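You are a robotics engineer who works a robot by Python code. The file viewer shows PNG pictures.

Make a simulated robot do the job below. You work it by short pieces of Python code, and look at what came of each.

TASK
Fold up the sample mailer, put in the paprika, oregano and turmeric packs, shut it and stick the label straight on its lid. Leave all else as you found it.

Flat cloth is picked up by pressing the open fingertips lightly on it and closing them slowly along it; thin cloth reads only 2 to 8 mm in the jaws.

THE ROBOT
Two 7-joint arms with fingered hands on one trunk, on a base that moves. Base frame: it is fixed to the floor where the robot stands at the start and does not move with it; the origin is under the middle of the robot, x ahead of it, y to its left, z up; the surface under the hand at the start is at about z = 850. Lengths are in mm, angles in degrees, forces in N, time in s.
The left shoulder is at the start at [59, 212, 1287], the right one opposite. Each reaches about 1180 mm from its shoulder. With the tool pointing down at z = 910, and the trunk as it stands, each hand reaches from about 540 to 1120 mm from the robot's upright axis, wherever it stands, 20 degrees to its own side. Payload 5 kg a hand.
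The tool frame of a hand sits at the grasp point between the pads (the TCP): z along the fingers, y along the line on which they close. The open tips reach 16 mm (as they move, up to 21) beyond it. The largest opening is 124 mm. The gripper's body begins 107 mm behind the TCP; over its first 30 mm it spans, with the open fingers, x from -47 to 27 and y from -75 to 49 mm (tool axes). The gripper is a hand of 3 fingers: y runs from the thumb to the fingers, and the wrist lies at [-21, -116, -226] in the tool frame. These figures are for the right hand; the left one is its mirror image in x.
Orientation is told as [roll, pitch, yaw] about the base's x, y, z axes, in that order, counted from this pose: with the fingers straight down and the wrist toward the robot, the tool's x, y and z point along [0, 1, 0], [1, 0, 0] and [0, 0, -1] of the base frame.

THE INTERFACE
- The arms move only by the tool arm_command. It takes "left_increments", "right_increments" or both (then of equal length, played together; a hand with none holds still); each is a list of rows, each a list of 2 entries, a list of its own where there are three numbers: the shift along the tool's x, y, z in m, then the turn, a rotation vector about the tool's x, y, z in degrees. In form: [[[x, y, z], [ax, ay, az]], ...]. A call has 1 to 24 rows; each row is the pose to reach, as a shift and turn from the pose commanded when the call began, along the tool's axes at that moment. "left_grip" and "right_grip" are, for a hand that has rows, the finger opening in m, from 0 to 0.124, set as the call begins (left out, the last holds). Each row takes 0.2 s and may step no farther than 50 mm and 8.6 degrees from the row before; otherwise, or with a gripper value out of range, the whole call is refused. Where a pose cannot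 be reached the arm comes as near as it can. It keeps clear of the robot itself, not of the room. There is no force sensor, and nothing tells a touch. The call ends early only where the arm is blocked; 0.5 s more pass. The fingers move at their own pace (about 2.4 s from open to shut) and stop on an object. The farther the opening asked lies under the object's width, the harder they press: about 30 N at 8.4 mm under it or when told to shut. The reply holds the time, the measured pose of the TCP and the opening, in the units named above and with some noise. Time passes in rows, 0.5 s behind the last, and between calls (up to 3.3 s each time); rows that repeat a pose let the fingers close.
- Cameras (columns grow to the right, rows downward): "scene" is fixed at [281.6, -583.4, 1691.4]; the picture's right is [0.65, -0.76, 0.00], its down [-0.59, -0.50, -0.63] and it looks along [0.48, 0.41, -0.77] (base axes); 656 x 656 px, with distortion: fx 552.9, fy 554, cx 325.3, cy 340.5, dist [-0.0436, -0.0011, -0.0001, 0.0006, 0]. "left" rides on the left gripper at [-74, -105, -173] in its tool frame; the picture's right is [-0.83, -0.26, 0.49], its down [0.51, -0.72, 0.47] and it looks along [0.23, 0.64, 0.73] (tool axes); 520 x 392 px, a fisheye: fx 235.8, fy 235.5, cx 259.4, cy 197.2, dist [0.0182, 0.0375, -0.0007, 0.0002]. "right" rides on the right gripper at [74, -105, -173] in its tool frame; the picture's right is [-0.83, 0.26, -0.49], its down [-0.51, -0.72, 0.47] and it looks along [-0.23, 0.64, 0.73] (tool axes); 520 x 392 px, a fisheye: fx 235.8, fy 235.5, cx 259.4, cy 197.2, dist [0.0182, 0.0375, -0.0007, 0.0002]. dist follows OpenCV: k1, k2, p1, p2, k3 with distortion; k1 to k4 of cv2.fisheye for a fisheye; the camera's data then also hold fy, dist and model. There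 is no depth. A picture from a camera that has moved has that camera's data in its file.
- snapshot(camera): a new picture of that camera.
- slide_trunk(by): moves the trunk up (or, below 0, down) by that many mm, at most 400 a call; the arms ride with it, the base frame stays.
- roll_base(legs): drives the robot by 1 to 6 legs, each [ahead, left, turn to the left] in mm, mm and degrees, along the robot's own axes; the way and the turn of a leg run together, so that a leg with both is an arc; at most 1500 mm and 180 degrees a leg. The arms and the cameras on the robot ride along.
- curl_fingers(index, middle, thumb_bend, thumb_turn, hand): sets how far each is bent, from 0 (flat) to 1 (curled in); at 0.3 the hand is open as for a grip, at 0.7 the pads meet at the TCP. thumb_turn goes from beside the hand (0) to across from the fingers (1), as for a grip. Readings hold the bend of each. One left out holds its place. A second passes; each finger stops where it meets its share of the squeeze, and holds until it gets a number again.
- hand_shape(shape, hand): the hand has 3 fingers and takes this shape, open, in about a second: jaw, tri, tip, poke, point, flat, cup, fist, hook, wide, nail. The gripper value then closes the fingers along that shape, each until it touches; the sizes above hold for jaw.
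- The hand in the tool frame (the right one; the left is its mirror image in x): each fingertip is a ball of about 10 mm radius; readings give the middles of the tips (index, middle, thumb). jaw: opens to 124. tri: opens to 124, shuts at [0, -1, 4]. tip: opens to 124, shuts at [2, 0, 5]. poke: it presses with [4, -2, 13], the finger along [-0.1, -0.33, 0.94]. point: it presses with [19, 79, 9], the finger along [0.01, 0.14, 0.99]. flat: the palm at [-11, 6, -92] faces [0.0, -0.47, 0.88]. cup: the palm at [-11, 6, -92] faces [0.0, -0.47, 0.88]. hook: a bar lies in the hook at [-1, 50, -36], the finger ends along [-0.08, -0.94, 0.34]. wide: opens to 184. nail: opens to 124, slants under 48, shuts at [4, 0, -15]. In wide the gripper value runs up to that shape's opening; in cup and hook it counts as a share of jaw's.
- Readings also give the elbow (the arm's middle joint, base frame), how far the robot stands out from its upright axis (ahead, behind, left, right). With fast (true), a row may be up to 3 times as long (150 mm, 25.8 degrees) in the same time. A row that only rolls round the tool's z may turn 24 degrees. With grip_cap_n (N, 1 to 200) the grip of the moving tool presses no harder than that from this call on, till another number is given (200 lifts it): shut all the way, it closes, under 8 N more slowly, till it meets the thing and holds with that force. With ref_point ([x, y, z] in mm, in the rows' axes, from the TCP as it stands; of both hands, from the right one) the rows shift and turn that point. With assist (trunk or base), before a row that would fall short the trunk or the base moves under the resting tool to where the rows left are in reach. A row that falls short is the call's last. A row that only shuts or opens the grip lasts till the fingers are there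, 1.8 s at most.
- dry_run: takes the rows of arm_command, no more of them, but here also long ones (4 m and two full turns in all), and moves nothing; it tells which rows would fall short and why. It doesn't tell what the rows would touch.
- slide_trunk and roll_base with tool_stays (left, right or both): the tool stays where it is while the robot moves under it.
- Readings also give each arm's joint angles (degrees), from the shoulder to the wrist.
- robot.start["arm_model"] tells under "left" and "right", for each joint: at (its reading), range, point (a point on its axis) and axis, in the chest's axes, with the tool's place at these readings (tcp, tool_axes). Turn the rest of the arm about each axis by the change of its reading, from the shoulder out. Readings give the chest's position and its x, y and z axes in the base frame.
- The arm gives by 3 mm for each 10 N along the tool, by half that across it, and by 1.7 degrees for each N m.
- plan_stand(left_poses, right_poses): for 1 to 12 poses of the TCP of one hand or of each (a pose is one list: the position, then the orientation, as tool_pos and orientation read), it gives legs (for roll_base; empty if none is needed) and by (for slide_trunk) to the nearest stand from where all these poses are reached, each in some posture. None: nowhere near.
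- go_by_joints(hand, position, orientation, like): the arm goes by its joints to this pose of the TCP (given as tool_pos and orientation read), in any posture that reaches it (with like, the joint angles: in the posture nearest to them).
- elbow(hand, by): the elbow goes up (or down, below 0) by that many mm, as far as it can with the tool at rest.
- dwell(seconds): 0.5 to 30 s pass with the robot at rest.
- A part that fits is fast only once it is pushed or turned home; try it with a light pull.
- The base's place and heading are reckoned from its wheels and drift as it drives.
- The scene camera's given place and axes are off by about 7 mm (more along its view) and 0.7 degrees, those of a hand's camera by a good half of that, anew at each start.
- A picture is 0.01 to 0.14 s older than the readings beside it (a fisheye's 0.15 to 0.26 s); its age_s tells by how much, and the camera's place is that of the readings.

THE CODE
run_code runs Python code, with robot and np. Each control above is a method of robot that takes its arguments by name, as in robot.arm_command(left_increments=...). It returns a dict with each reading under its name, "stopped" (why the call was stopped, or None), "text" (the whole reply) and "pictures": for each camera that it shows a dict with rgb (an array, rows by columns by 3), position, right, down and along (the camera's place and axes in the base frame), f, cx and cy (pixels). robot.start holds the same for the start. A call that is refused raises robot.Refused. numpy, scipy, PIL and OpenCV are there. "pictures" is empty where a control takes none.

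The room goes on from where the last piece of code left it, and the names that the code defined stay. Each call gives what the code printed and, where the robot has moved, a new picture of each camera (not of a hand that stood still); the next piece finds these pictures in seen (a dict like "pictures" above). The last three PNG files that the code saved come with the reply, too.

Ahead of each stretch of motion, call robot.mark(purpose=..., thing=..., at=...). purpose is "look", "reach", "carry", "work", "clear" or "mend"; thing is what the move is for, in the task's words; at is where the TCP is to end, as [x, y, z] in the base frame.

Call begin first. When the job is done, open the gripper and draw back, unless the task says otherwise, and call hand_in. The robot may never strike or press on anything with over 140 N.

Request:
begin()

```text
The code runs in /workdir/runs/start0.
clock: 0.0
left_tool_pos: [653.5, 377.4, 1050.5]
left_orientation: [0.0, 0.0, -0.1]
left_grip_width: 123.5
left_shape: jaw
left_bend: [0.3, 0.3, 0.3, 0.97]
left_fingertips: [[-9.0, 70.8, 4.5], [15.9, 71.0, 5.2], [0.2, -71.8, 2.1]]
left_joint angles: [47.1, 45.2, -2.0, 121.4, 43.8, -98.7, 23.3]
left_elbow: [231.8, 548.6, 992.9]
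right_tool_pos: [755.7, -263.6, 985.0]
right_orientation: [-0.1, -0.1, -0.1]
right_grip_width: 123.4
right_shape: jaw
right_bend: [0.3, 0.3, 0.3, 0.97]
right_fingertips: [[8.9, 70.8, 4.2], [-16.5, 71.5, 4.3], [0.1, -71.8, 1.6]]
right_joint angles: [53.1, 7.6, 3.0, 109.4, 8.1, -103.1, -0.3]
right_elbow: [329.2, -275.5, 894.0]
trunk travel left (down, up): [-477.0, 87.0]
robot x, y, heading: [-1.7, 2.1, -0.2]
stands out: [852.0, 260.0, 645.0, 356.0]
chest position: [41.5, 0.7, 1295.3]
chest axes: [[0.9225, 0.0, -0.3859], [0.0, 1.0, 0.0], [0.3859, 0.0, 0.9225]]
at 0 s; pictures: scene, right, left
```

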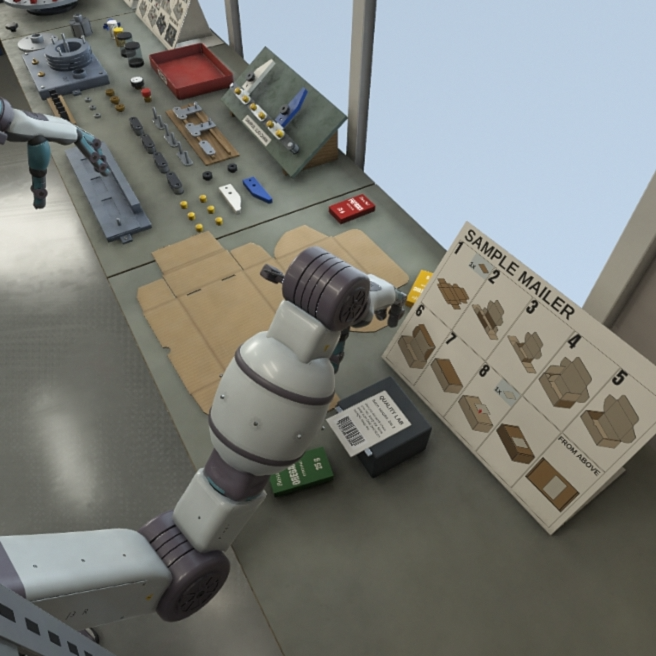

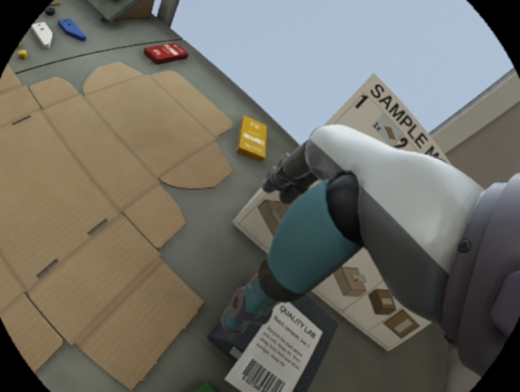

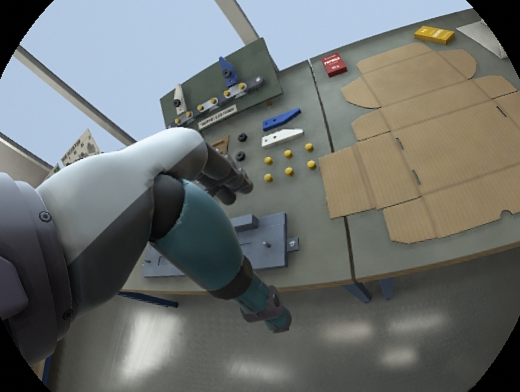

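```python
import numpy as np, cv2, json
from PIL import Image
S=robot.start
print(S.keys())
for k,p in S['pictures'].items():
    print(k,{a:(b if a!='rgb' else b.shape) for a,b in p.items()})
print(S['arm_model'])
def save(img,name,scale=1,crop=None):
    if crop: img=img[crop[1]:crop[3],crop[0]:crop[2]]
    im=cv2.resize(img,None,fx=scale,fy=scale,interpolation=cv2.INTER_CUBIC)
    Image.fromarray(im).save(name)
P0=S['pictures']
save(P0['scene']['rgb'],'a.png',4,(370,210,656,550))
save(P0['right']['rgb'],'b.png',3)
save(P0['left']['rgb'],'c.png',4,(290,0,520,290))
```

```text
dict_keys(['stopped', 'text', 'clock', 'left_tool_pos', 'left_orientation', 'left_grip_width', 'left_shape', 'left_bend', 'left_fingertips', 'left_joint angles', 'left_elbow', 'right_tool_pos', 'right_orientation', 'right_grip_width', 'right_shape', 'right_bend', 'right_fingertips', 'right_joint angles', 'right_elbow', 'trunk travel left (down, up)', 'robot x, y, heading', 'stands out', 'chest position', 'chest axes', 'pictures', 'arm_model'])
scene {'position': array([ 281.6, -583.4, 1691.4]), 'right': array([ 0.651 , -0.7591,  0.    ]), 'down': array([-0.5874, -0.5037, -0.6334]), 'along': array([ 0.4808,  0.4124, -0.7738]), 'f': 552.9, 'cx': 325.3, 'cy': 340.5, 'fy': 554.0, 'dist': array([-0.0436, -0.0011, -0.0001,  0.0006,  0.    ]), 'model': 'radial', 'age_s': 0.093, 'rgb': (656, 656, 3)}
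right {'position': array([ 651.6, -188.4, 1160.5]), 'right': array([ 0.2611, -0.8312,  0.4909]), 'down': array([-0.7231, -0.5052, -0.4709]), 'along': array([ 0.6394, -0.232 , -0.7329]), 'f': 235.8, 'cx': 259.4, 'cy': 197.2, 'fy': 235.5, 'dist': array([ 0.0182,  0.0375, -0.0007,  0.0002]), 'model': 'fisheye', 'age_s': 0.178, 'rgb': (392, 520, 3)}
left {'position': array([ 548.7,  305. , 1222.6]), 'right': array([-0.2616, -0.8312, -0.4905]), 'down': array([-0.7225,  0.5057, -0.4715]), 'along': array([ 0.6399,  0.231 , -0.7328]), 'f': 235.8, 'cx': 259.4, 'cy': 197.2, 'fy': 235.5, 'dist': array([ 0.0182,  0.0375, -0.0007,  0.0002]), 'model': 'fisheye', 'age_s': 0.166, 'rgb': (392, 520, 3)}
{'left': {'at': [47.06, 45.2, -2.02, 121.39, 43.8, -98.68, 23.3], 'range': [[-66.0, 170.0], [-23.0, 147.0], [-147.0, 147.0], [2.0, 144.0], [-164.0, 164.0], [-115.0, 115.0], [-172.0, 172.0]], 'point': [[20.0, 127.9, 0.0], [20.0, 211.7, 0.0], [94.0, 313.6, -68.9], [291.9, 550.3, -204.0], [367.1, 516.3, -83.8], [465.7, 399.0, 174.4], [513.1, 399.0, 146.7]], 'axis': [[0.0, -1.0, 0.0], [0.6812, 0.0, 0.7321], [-0.5159, -0.7095, 0.48], [0.4951, -0.7042, -0.5089], [-0.328, 0.3908, -0.86], [-0.1995, -0.9185, -0.3413], [-0.8633, 0.0, 0.5047]], 'slides': [False, False, False, False, False, False, False], 'tcp': [659.5, 377.6, 11.1], 'tool_axes': [[-0.0001, 1.0, -0.0002], [0.9226, 0.0002, 0.3857], [0.3857, -0.0001, -0.9226]]}, 'right': {'at': [53.14, 7.62, 3.01, 109.37, 8.13, -103.05, -0.31], 'range': [[-66.0, 170.0], [-23.0, 147.0], [-147.0, 147.0], [2.0, 144.0], [-164.0, 164.0], [-115.0, 115.0], [-172.0, 172.0]], 'point': [[20.0, -128.0, 0.0], [20.0, -211.7, 0.0], [133.8, -230.8, -85.3], [420.7, -277.1, -255.6], [496.6, -282.9, -131.3], [585.7, -284.5, 155.5], [633.2, -284.5, 127.7]], 'axis': [[0.0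, -1.0, 0.0], [-0.5999, 0.0, -0.8001], [0.793, -0.1326, -0.5946], [-0.1375, -0.9898, 0.0374], [0.2969, -0.0052, 0.9549], [-0.0026, -1.0, -0.0046], [0.8632, 0.0001, -0.5049]], 'slides': [False, False, False, False, False, False, False], 'tcp': [779.5, -263.1, -8.0], 'tool_axes': [[-0.0001, 1.0, 0.0], [0.9227, 0.0001, 0.3855], [0.3855, 0.0001, -0.9227]]}}
at 0 s; pictures: a.png, b.png, c.png
```

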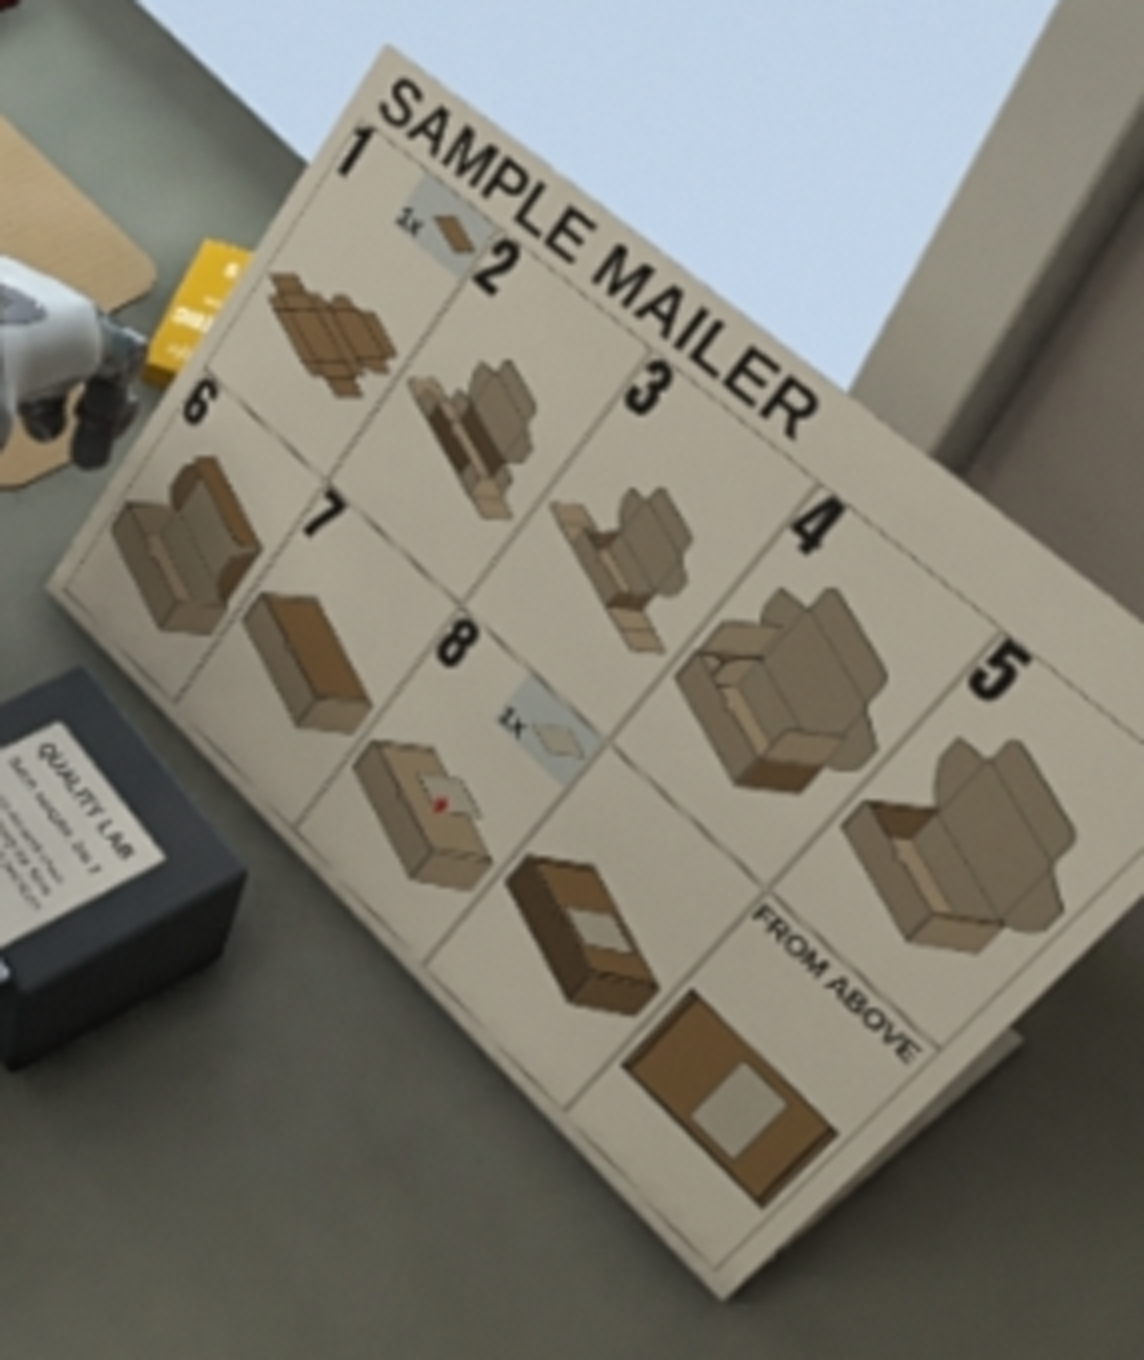

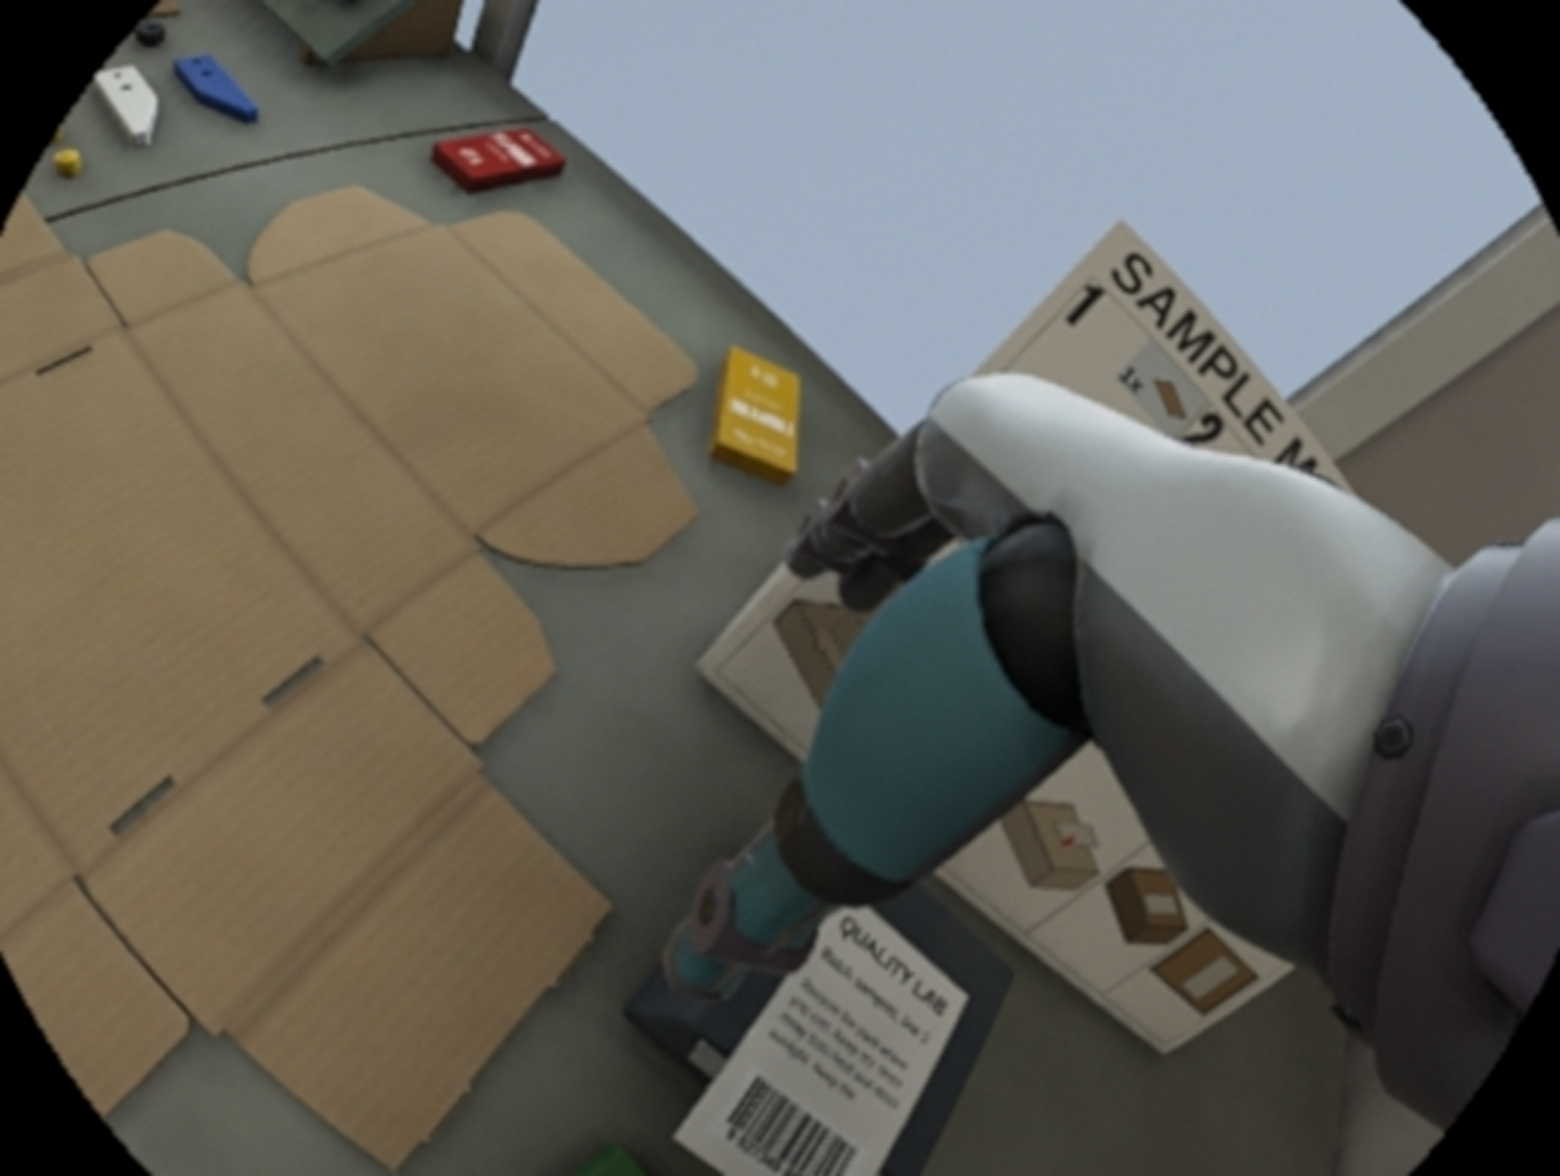

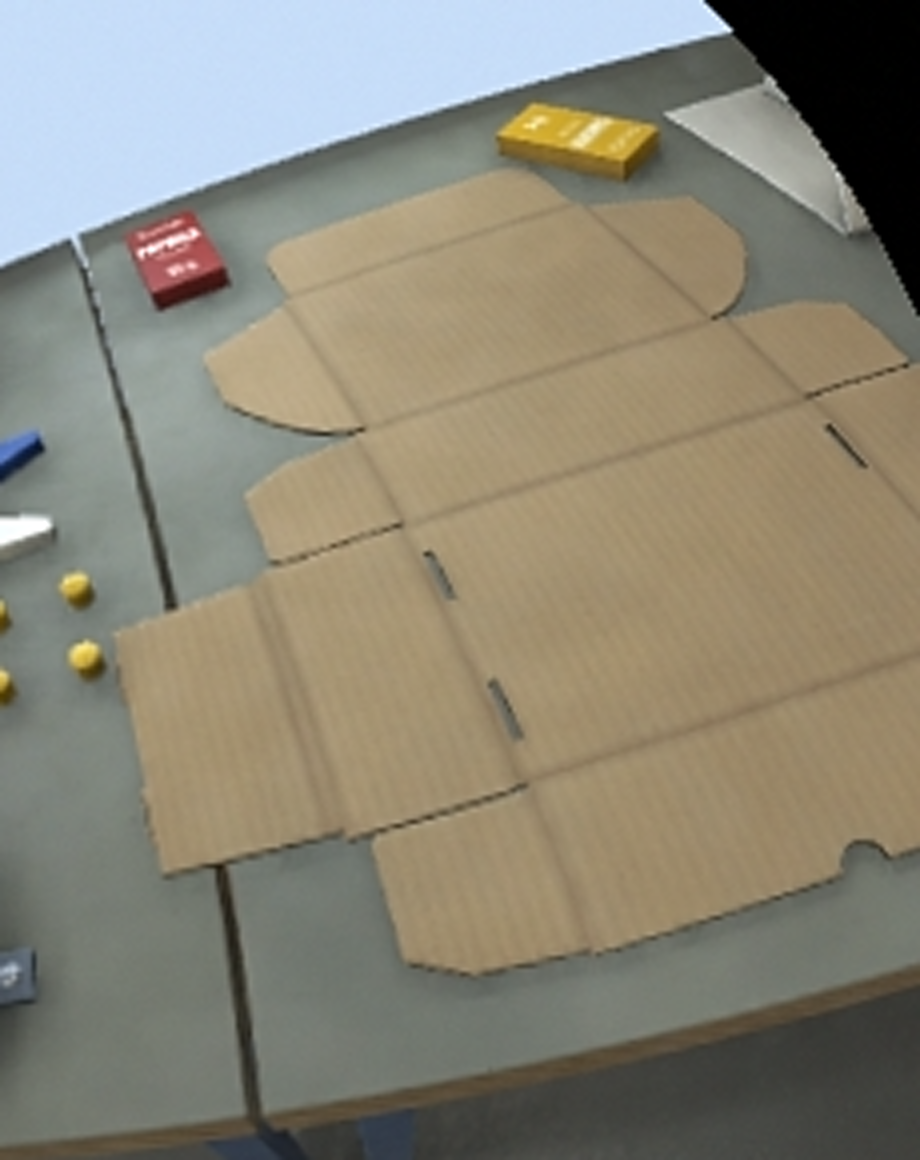

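```python
def proj(p,X):
    X=np.asarray(X,float); sh=X.shape[:-1]; X=X.reshape(-1,3)
    R=np.array([p['right'],p['down'],p['along']])
    c=(X-p['position'])@R.T
    d=p['dist']
    if p['model']=='fisheye':
        r=np.hypot(c[:,0],c[:,1])+1e-9; th=np.arctan2(r,c[:,2])
        td=th*(1+d[0]*th**2+d[1]*th**4+d[2]*th**6+d[3]*th**8)
        u=p['f']*td*c[:,0]/r+p['cx']; v=p['fy']*td*c[:,1]/r+p['cy']
    else:
        x=c[:,0]/c[:,2]; y=c[:,1]/c[:,2]; r2=x*x+y*y
        k=1+d[0]*r2+d[1]*r2**2+d[4]*r2**3
        u=p['f']*(x*k+2*d[2]*x*y+d[3]*(r2+2*x*x))+p['cx']; v=p['fy']*(y*k+d[2]*(r2+2*y*y)+2*d[3]*x*y)+p['cy']
    return np.stack([u,v],-1).reshape(sh+(2,))
def ray(p,uv):
    K=np.array([[p['f'],0,p['cx']],[0,p['fy'],p['cy']],[0,0,1]])
    d=p['dist']
    if p['model']=='fisheye':
        x=(uv[0]-p['cx'])/p['f']; y=(uv[1]-p['cy'])/p['fy']; td=np.hypot(x,y)+1e-12; th=td
        for i in range(30):
            f=th*(1+d[0]*th**2+d[1]*th**4+d[2]*th**6+d[3]*th**8)-td
            th-=f/(1+3*d[0]*th**2+5*d[1]*th**4+7*d[2]*th**6+9*d[3]*th**8)
        c=np.array([np.sin(th)*x/td,np.sin(th)*y/td,np.cos(th)])
    else:
        q=cv2.undistortPoints(np.array([[uv]],float),K,np.array(d))[0,0]; c=np.array([q[0],q[1],1])
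    R=np.array([p['right'],p['down'],p['along']])
    v=R.T@c; return v/np.linalg.norm(v)
def onz(p,uv,z=850):
    v=ray(p,uv); t=(z-p['position'][2])/v[2]; return p['position']+t*v
def tri(obs):
    A=np.zeros((3,3));b=np.zeros(3)
    for p,uv in obs:
        v=ray(p,uv);M=np.eye(3)-np.outer(v,v);A+=M;b+=M@p['position']
    X=np.linalg.solve(A,b)
    return X,[float(np.linalg.norm(np.cross(X-p['position'],ray(p,uv)))) for p,uv in obs]
def top(p,z=852,xr=(500,1150),yr=(-480,380),s=1.6,grid=50,img=None):
    xs=np.arange(xr[1],xr[0],-1/s); ys=np.arange(yr[1],yr[0],-1/s)
    X,Y=np.meshgrid(xs,ys,indexing='ij')
    uv=proj(p,np.stack([X,Y,np.full_like(X,z)],-1)).astype(np.float32)
    im=cv2.remap(p['rgb'] if img is None else img,uv[...,0],uv[...,1],cv2.INTER_CUBIC).copy()
    if grid:
        ov=im.copy()
        for x in range(int(np.ceil(xr[0]/grid))*grid,int(xr[1]),grid):
            r=int(round((xr[1]-x)*s)); cv2.line(ov,(0,r),(im.shape[1],r),(0,255,255),1); cv2.putText(im,str(x),(2,r-2),0,0.45,(255,255,0),1);cv2.putText(ov,str(x),(2,r-2),0,0.45,(255,255,0),1)
        for y in range(int(np.ceil(yr[0]/grid))*grid,int(yr[1]),grid):
            c=int(round((yr[1]-y)*s)); cv2.line(ov,(c,0),(c,im.shape[0]),(0,255,255),1); cv2.putText(im,str(y),(c+2,12),0,0.45,(255,255,0),1);cv2.putText(ov,str(y),(c+2,12),0,0.45,(255,255,0),1)
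        im=cv2.addWeighted(im,0.75,ov,0.25,0)
    return im
def snap(cam,n=6):
    acc=None
    for i in range(n):
        p=robot.snapshot(camera=cam)['pictures'][cam]
        acc=p['rgb'].astype(np.float32) if acc is None else acc+p['rgb']
    p=dict(p); p['rgb']=np.clip(acc/n+.5,0,255).astype(np.uint8); return p
r=robot.snapshot(camera='scene'); print(r['text'])
for k,n in zip(['scene','right','left'],'abc'):
    Image.fromarray(top(P0[k])).save(n+'.png')
```

```text
taken
at 0 s; pictures: a.png, b.png, c.png
```

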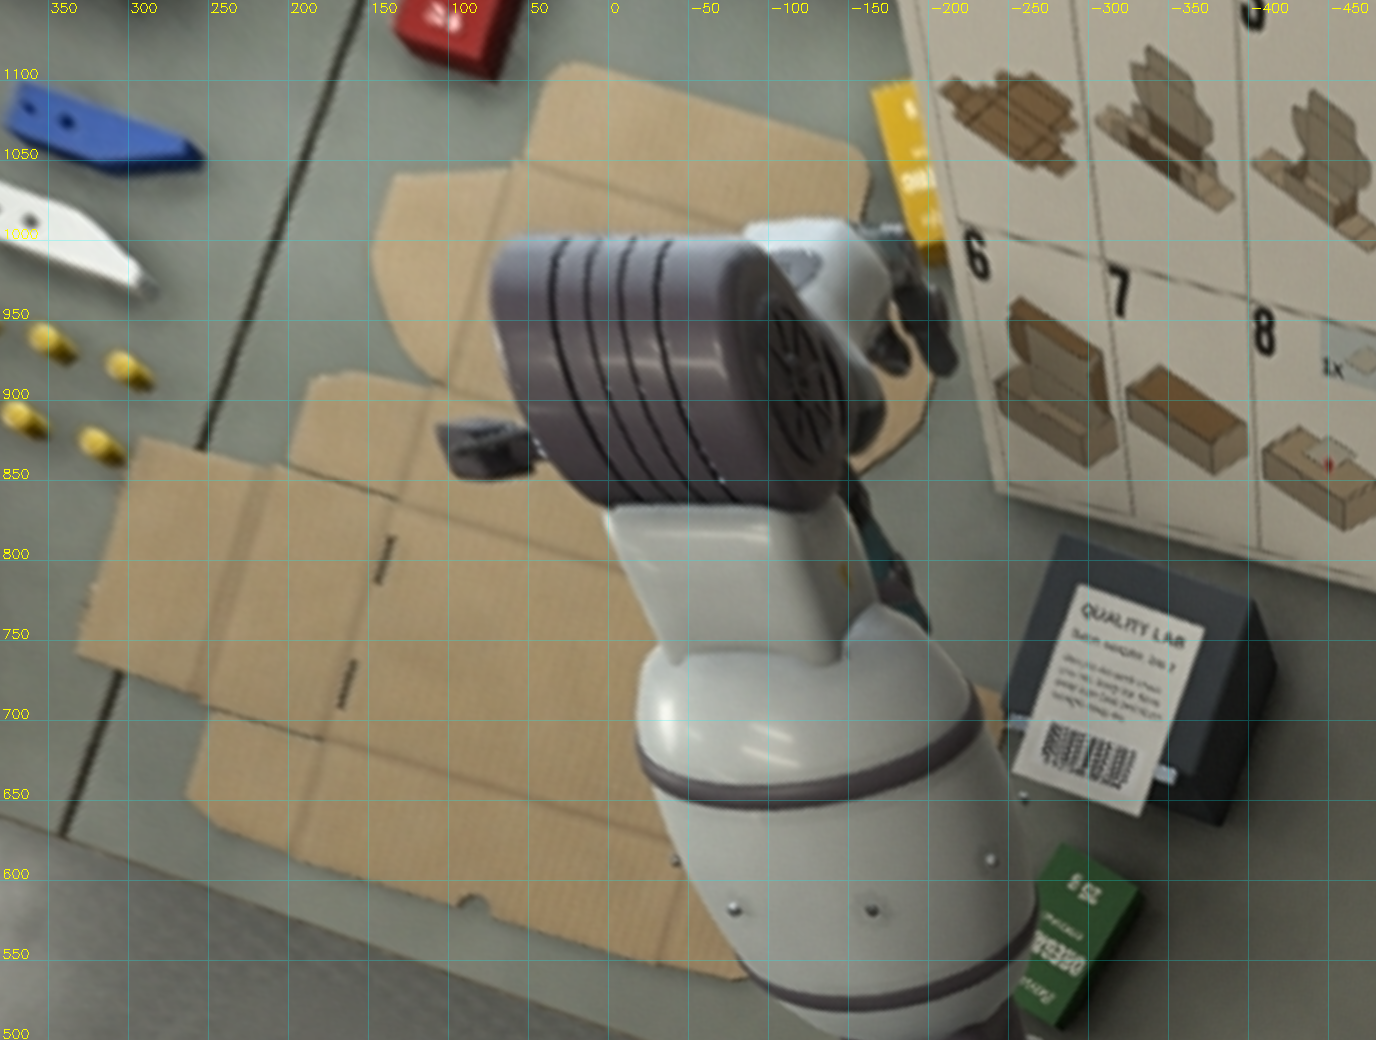

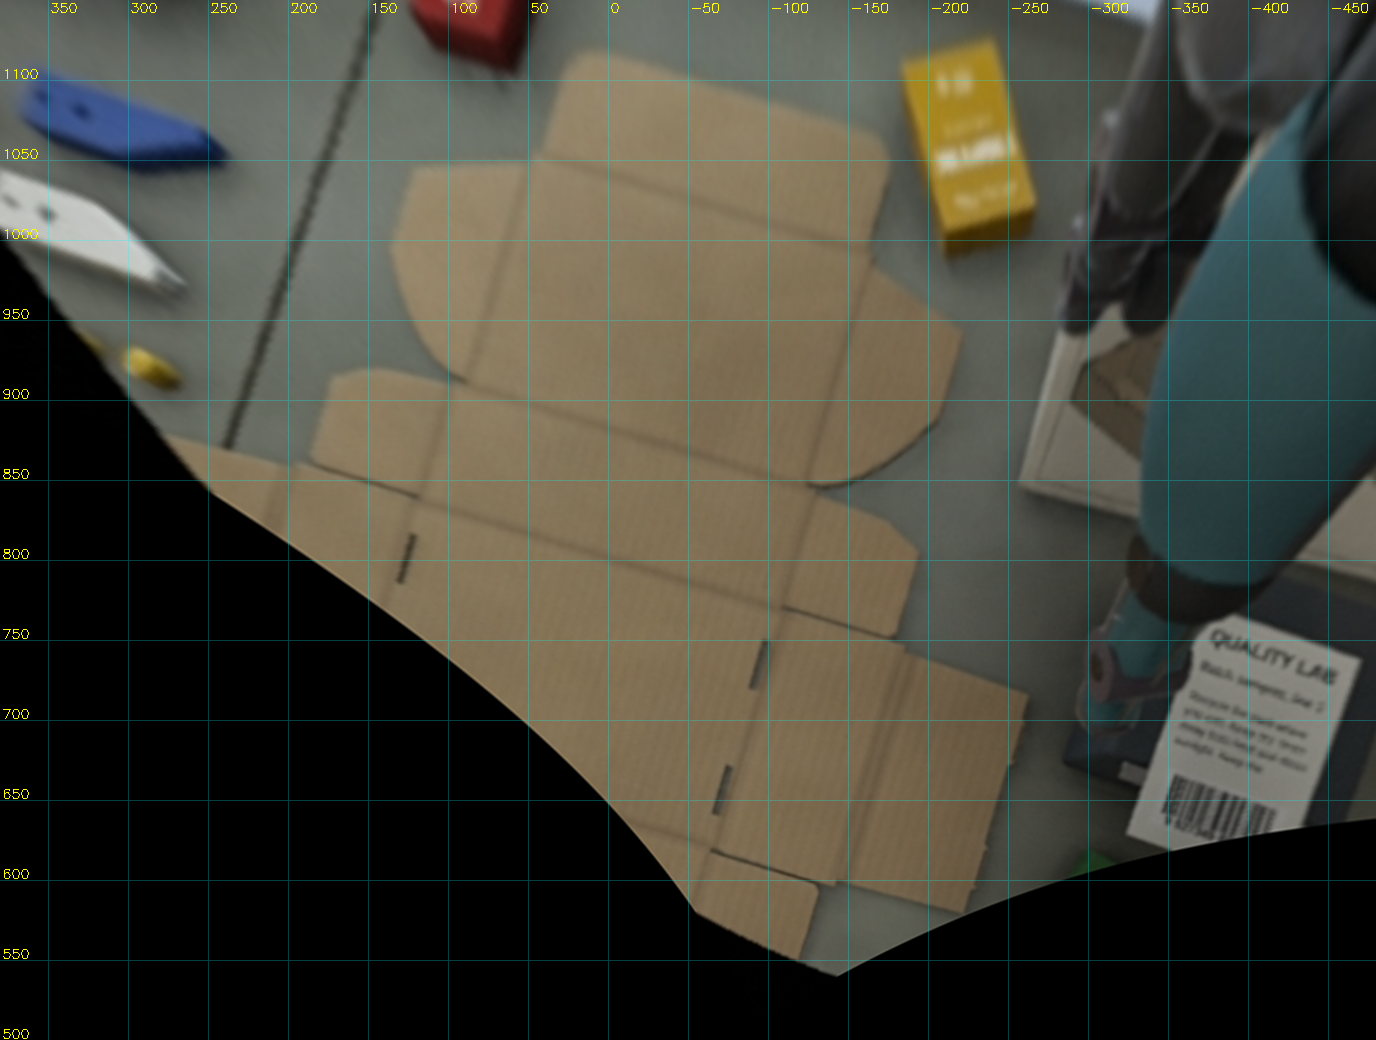

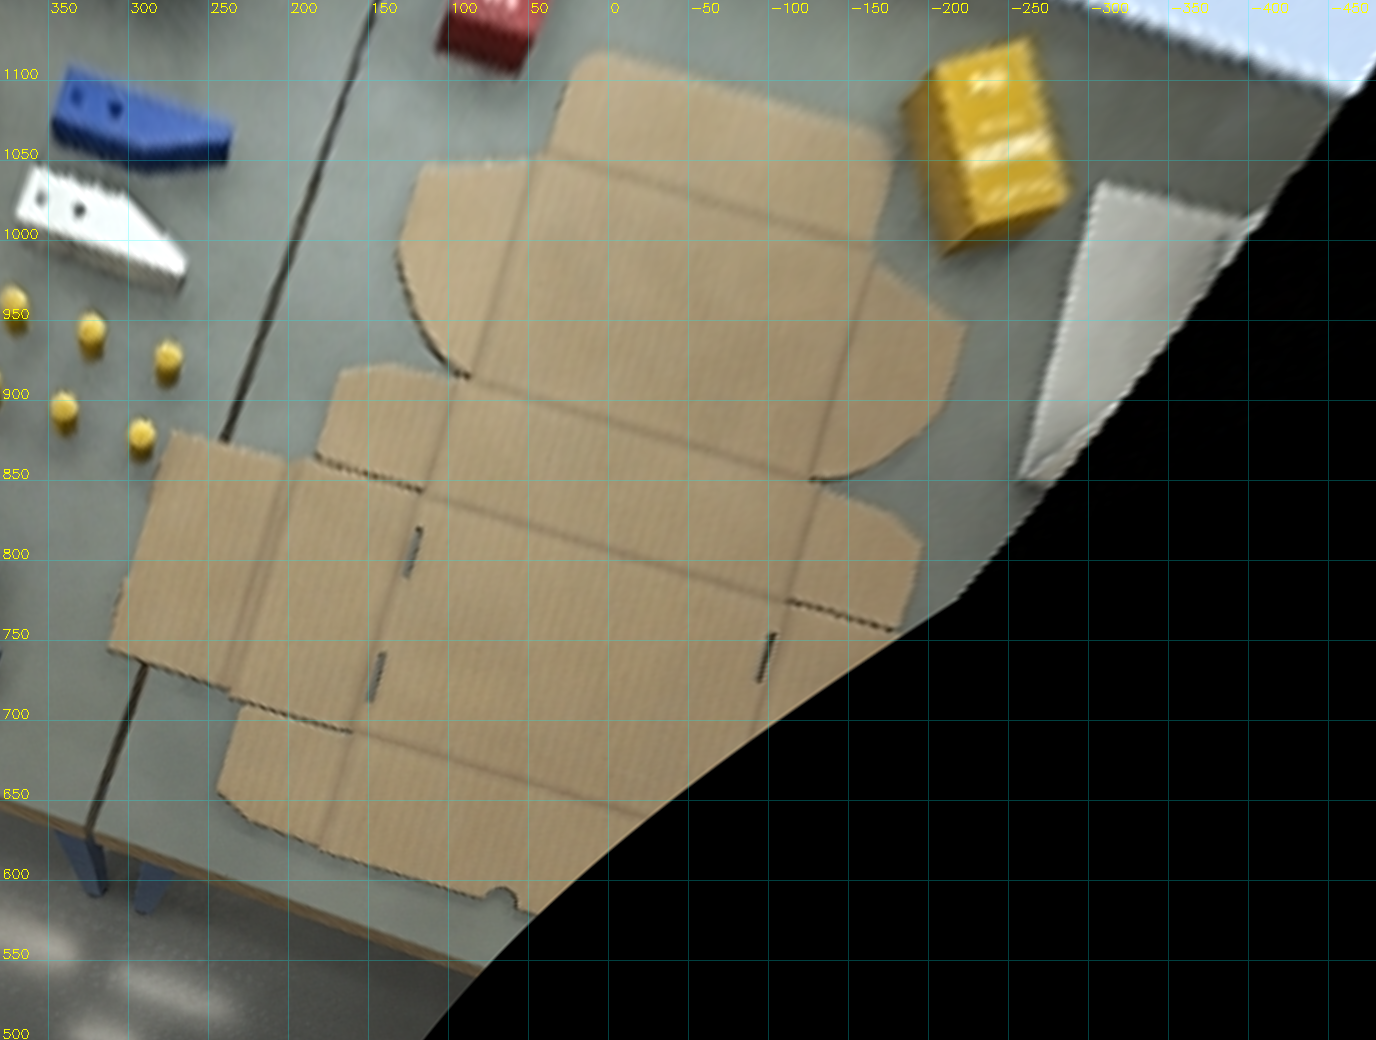

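```python
A0={k:snap(k,12) for k in ['scene','right','left']}
im=A0['scene']['rgb']
# rectify board (corners from the picture)
src=np.float32([[370+387/4,210+45/4],[370+48/4,210+588/4],[370+724/4,210+1300/4],[370+1020/4,210+915/4]])
src=np.float32([[370+372/4,210+125/4],[370+68/4,210+585/4],[370+715/4,210+1268/4],[370+985/4,210+635/4]])
dst=np.float32([[30,130],[30,1000],[1480,1000],[30+1450*0.8,130]])
H=cv2.getPerspectiveTransform(src-0.375,dst)
Image.fromarray(cv2.warpPerspective(im,H,(1520,1040),flags=cv2.INTER_CUBIC)).save('a.png')
save(A0['right']['rgb'],'b.png',6,(200,110,380,350))
save(A0['left']['rgb'],'c.png',6,(150,110,330,350))
```

```text
at 0 s; pictures: a.png, b.png, c.png
```

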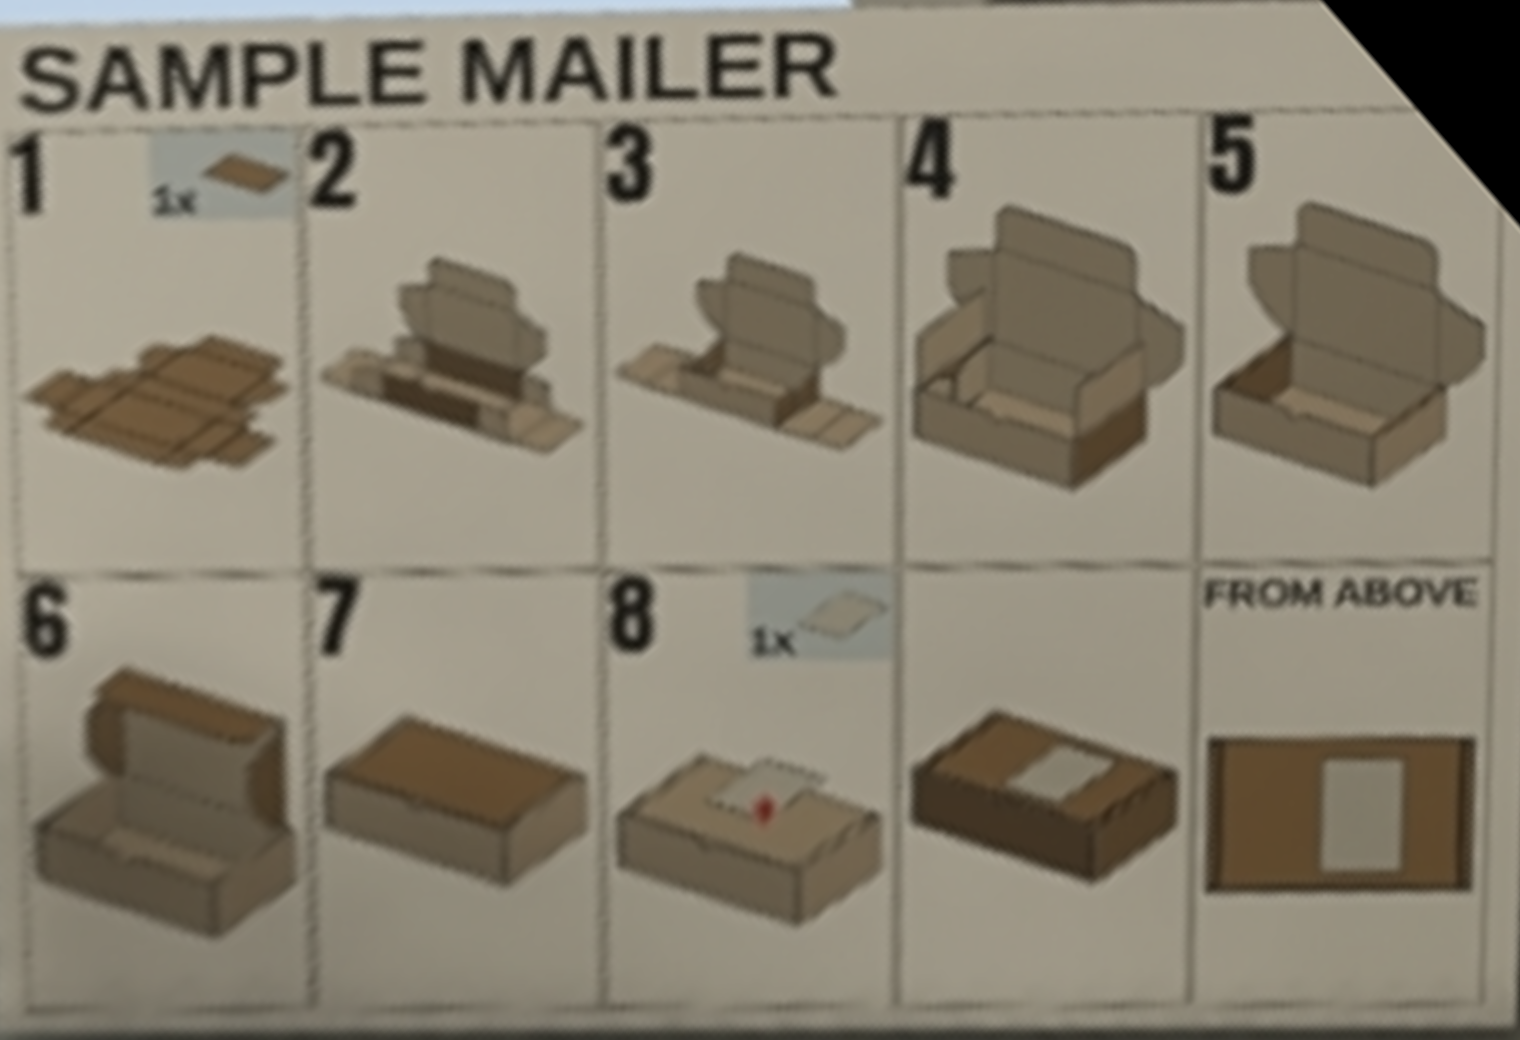

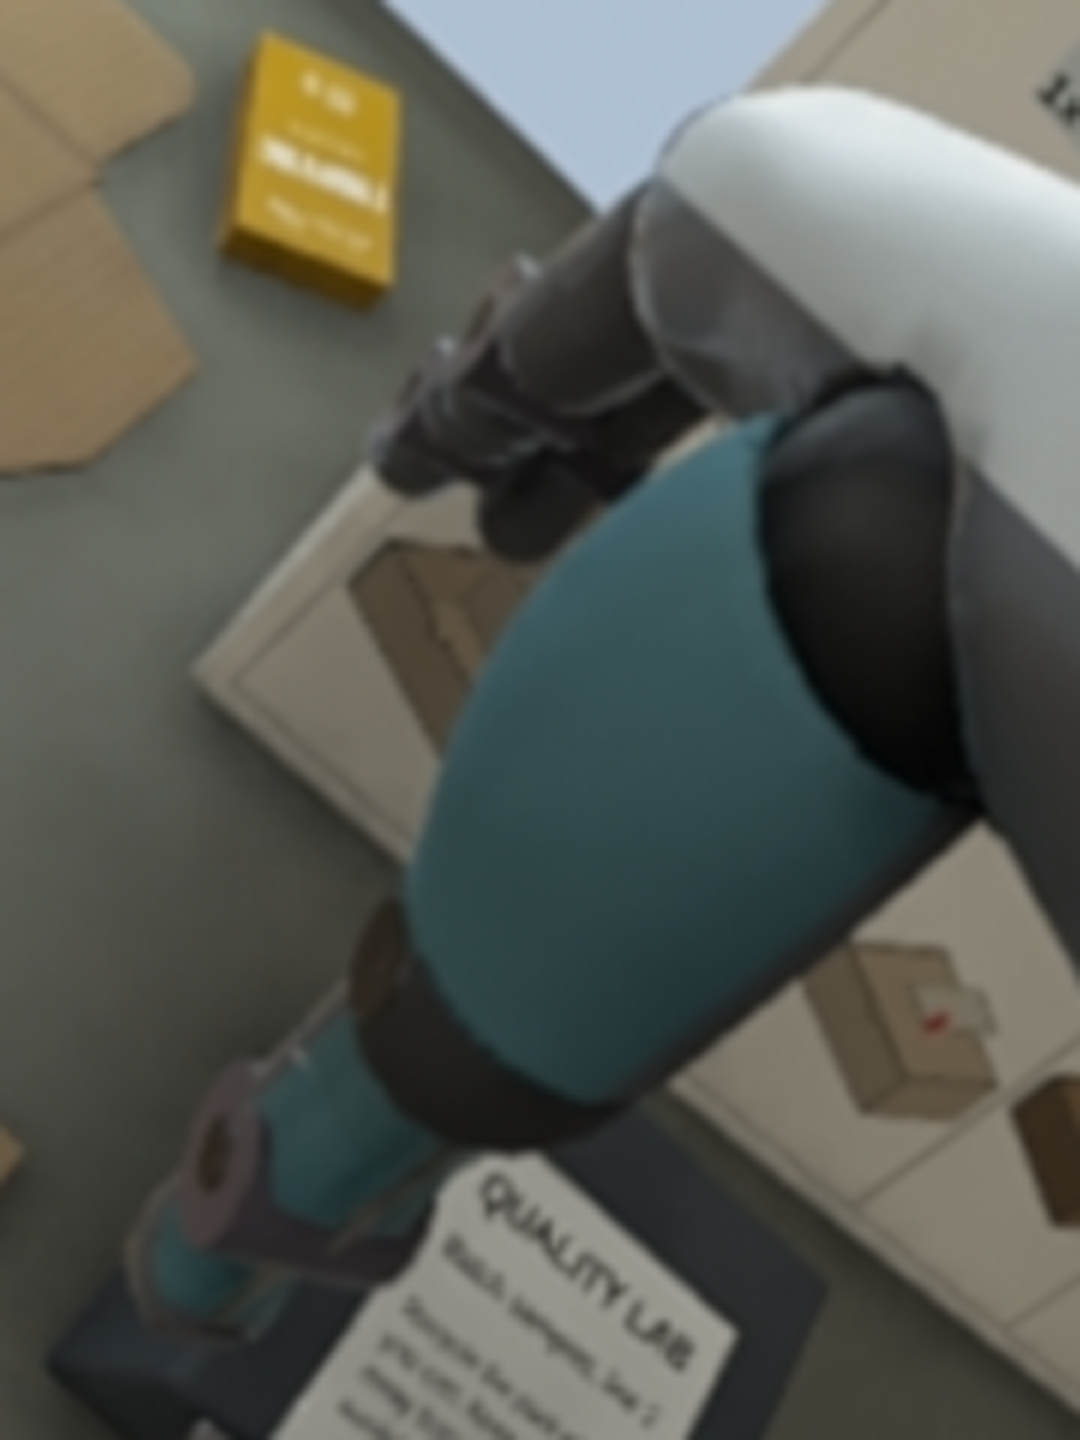

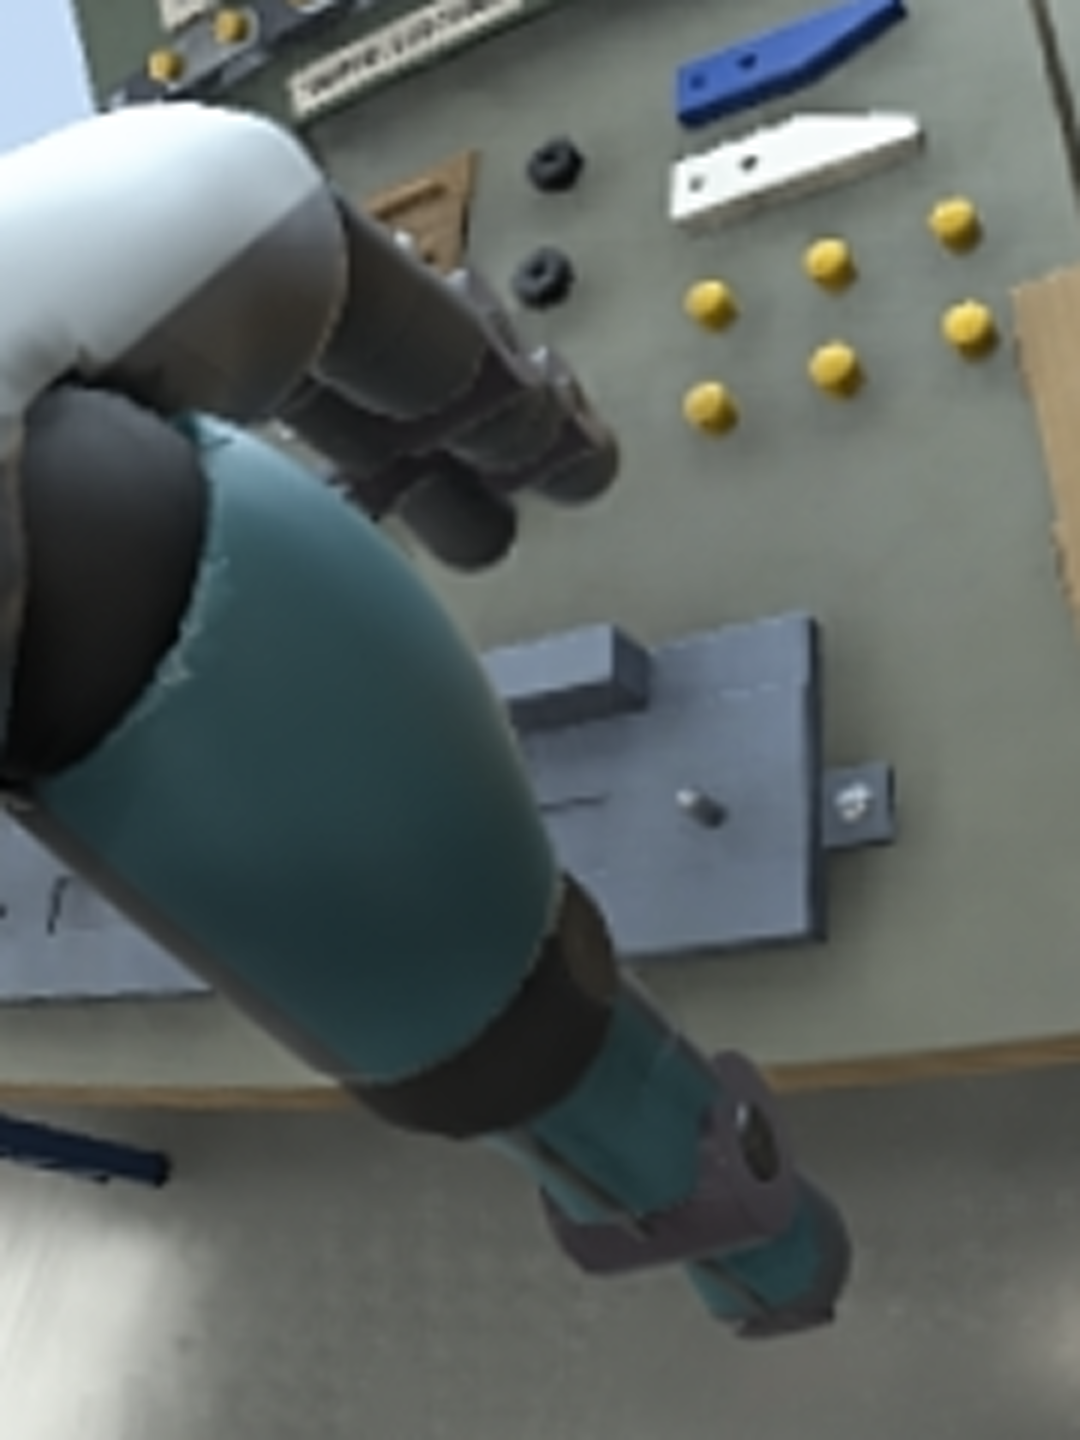

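```python
from scipy.spatial.transform import Rotation as Rot
def Rz(a): return Rot.from_euler('z',a,degrees=True).as_matrix()
def Ry(a): return Rot.from_euler('y',a,degrees=True).as_matrix()
def Rx(a): return Rot.from_euler('x',a,degrees=True).as_matrix()
BOX=dict(c=np.array([734.,23.,850.]),yaw=-16.7)
def b2w(p,B=None):
    B=B or BOX; return np.asarray(p,float)@Rz(B['yaw']).T+B['c']
def w2b(p,B=None):
    B=B or BOX; return (np.asarray(p,float)-B['c'])@Rz(B['yaw'])
def topb(p,z=2,ur=(-200,400),vr=(-320,320),s=2.2,grid=20,B=None):
    us=np.arange(ur[1],ur[0],-1/s); vs=np.arange(vr[1],vr[0],-1/s)
    U,V=np.meshgrid(us,vs,indexing='ij')
    uv=proj(p,b2w(np.stack([U,V,np.full_like(U,z)],-1),B)).astype(np.float32)
    im=cv2.remap(p['rgb'],uv[...,0],uv[...,1],cv2.INTER_CUBIC).copy()
    if grid:
        ov=im.copy()
        for x in range(int(np.ceil(ur[0]/grid))*grid,int(ur[1]),grid):
            r=int(round((ur[1]-x)*s)); cv2.line(ov,(0,r),(im.shape[1],r),(0,255,255),1)
        for y in range(int(np.ceil(vr[0]/grid))*grid,int(vr[1]),grid):
            c=int(round((vr[1]-y)*s)); cv2.line(ov,(c,0),(c,im.shape[0]),(0,255,255),1)
        im=cv2.addWeighted(im,0.85,ov,0.15,0)
        for x in range(int(np.ceil(ur[0]/grid))*grid,int(ur[1]),grid):
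            cv2.putText(im,str(x),(2,int(round((ur[1]-x)*s))+4),0,0.4,(255,255,0),1)
        for y in range(int(np.ceil(vr[0]/grid))*grid,int(vr[1]),grid):
            cv2.putText(im,str(y),(int(round((vr[1]-y)*s))-14,12),0,0.4,(255,255,0),1)
    return im
def out(im,n): Image.fromarray(im).save(n)
for k,n in zip(['scene','right','left'],'abc'): out(topb(A0[k]),n+'.png')
```

```text
at 0 s; pictures: a.png, b.png, c.png
```

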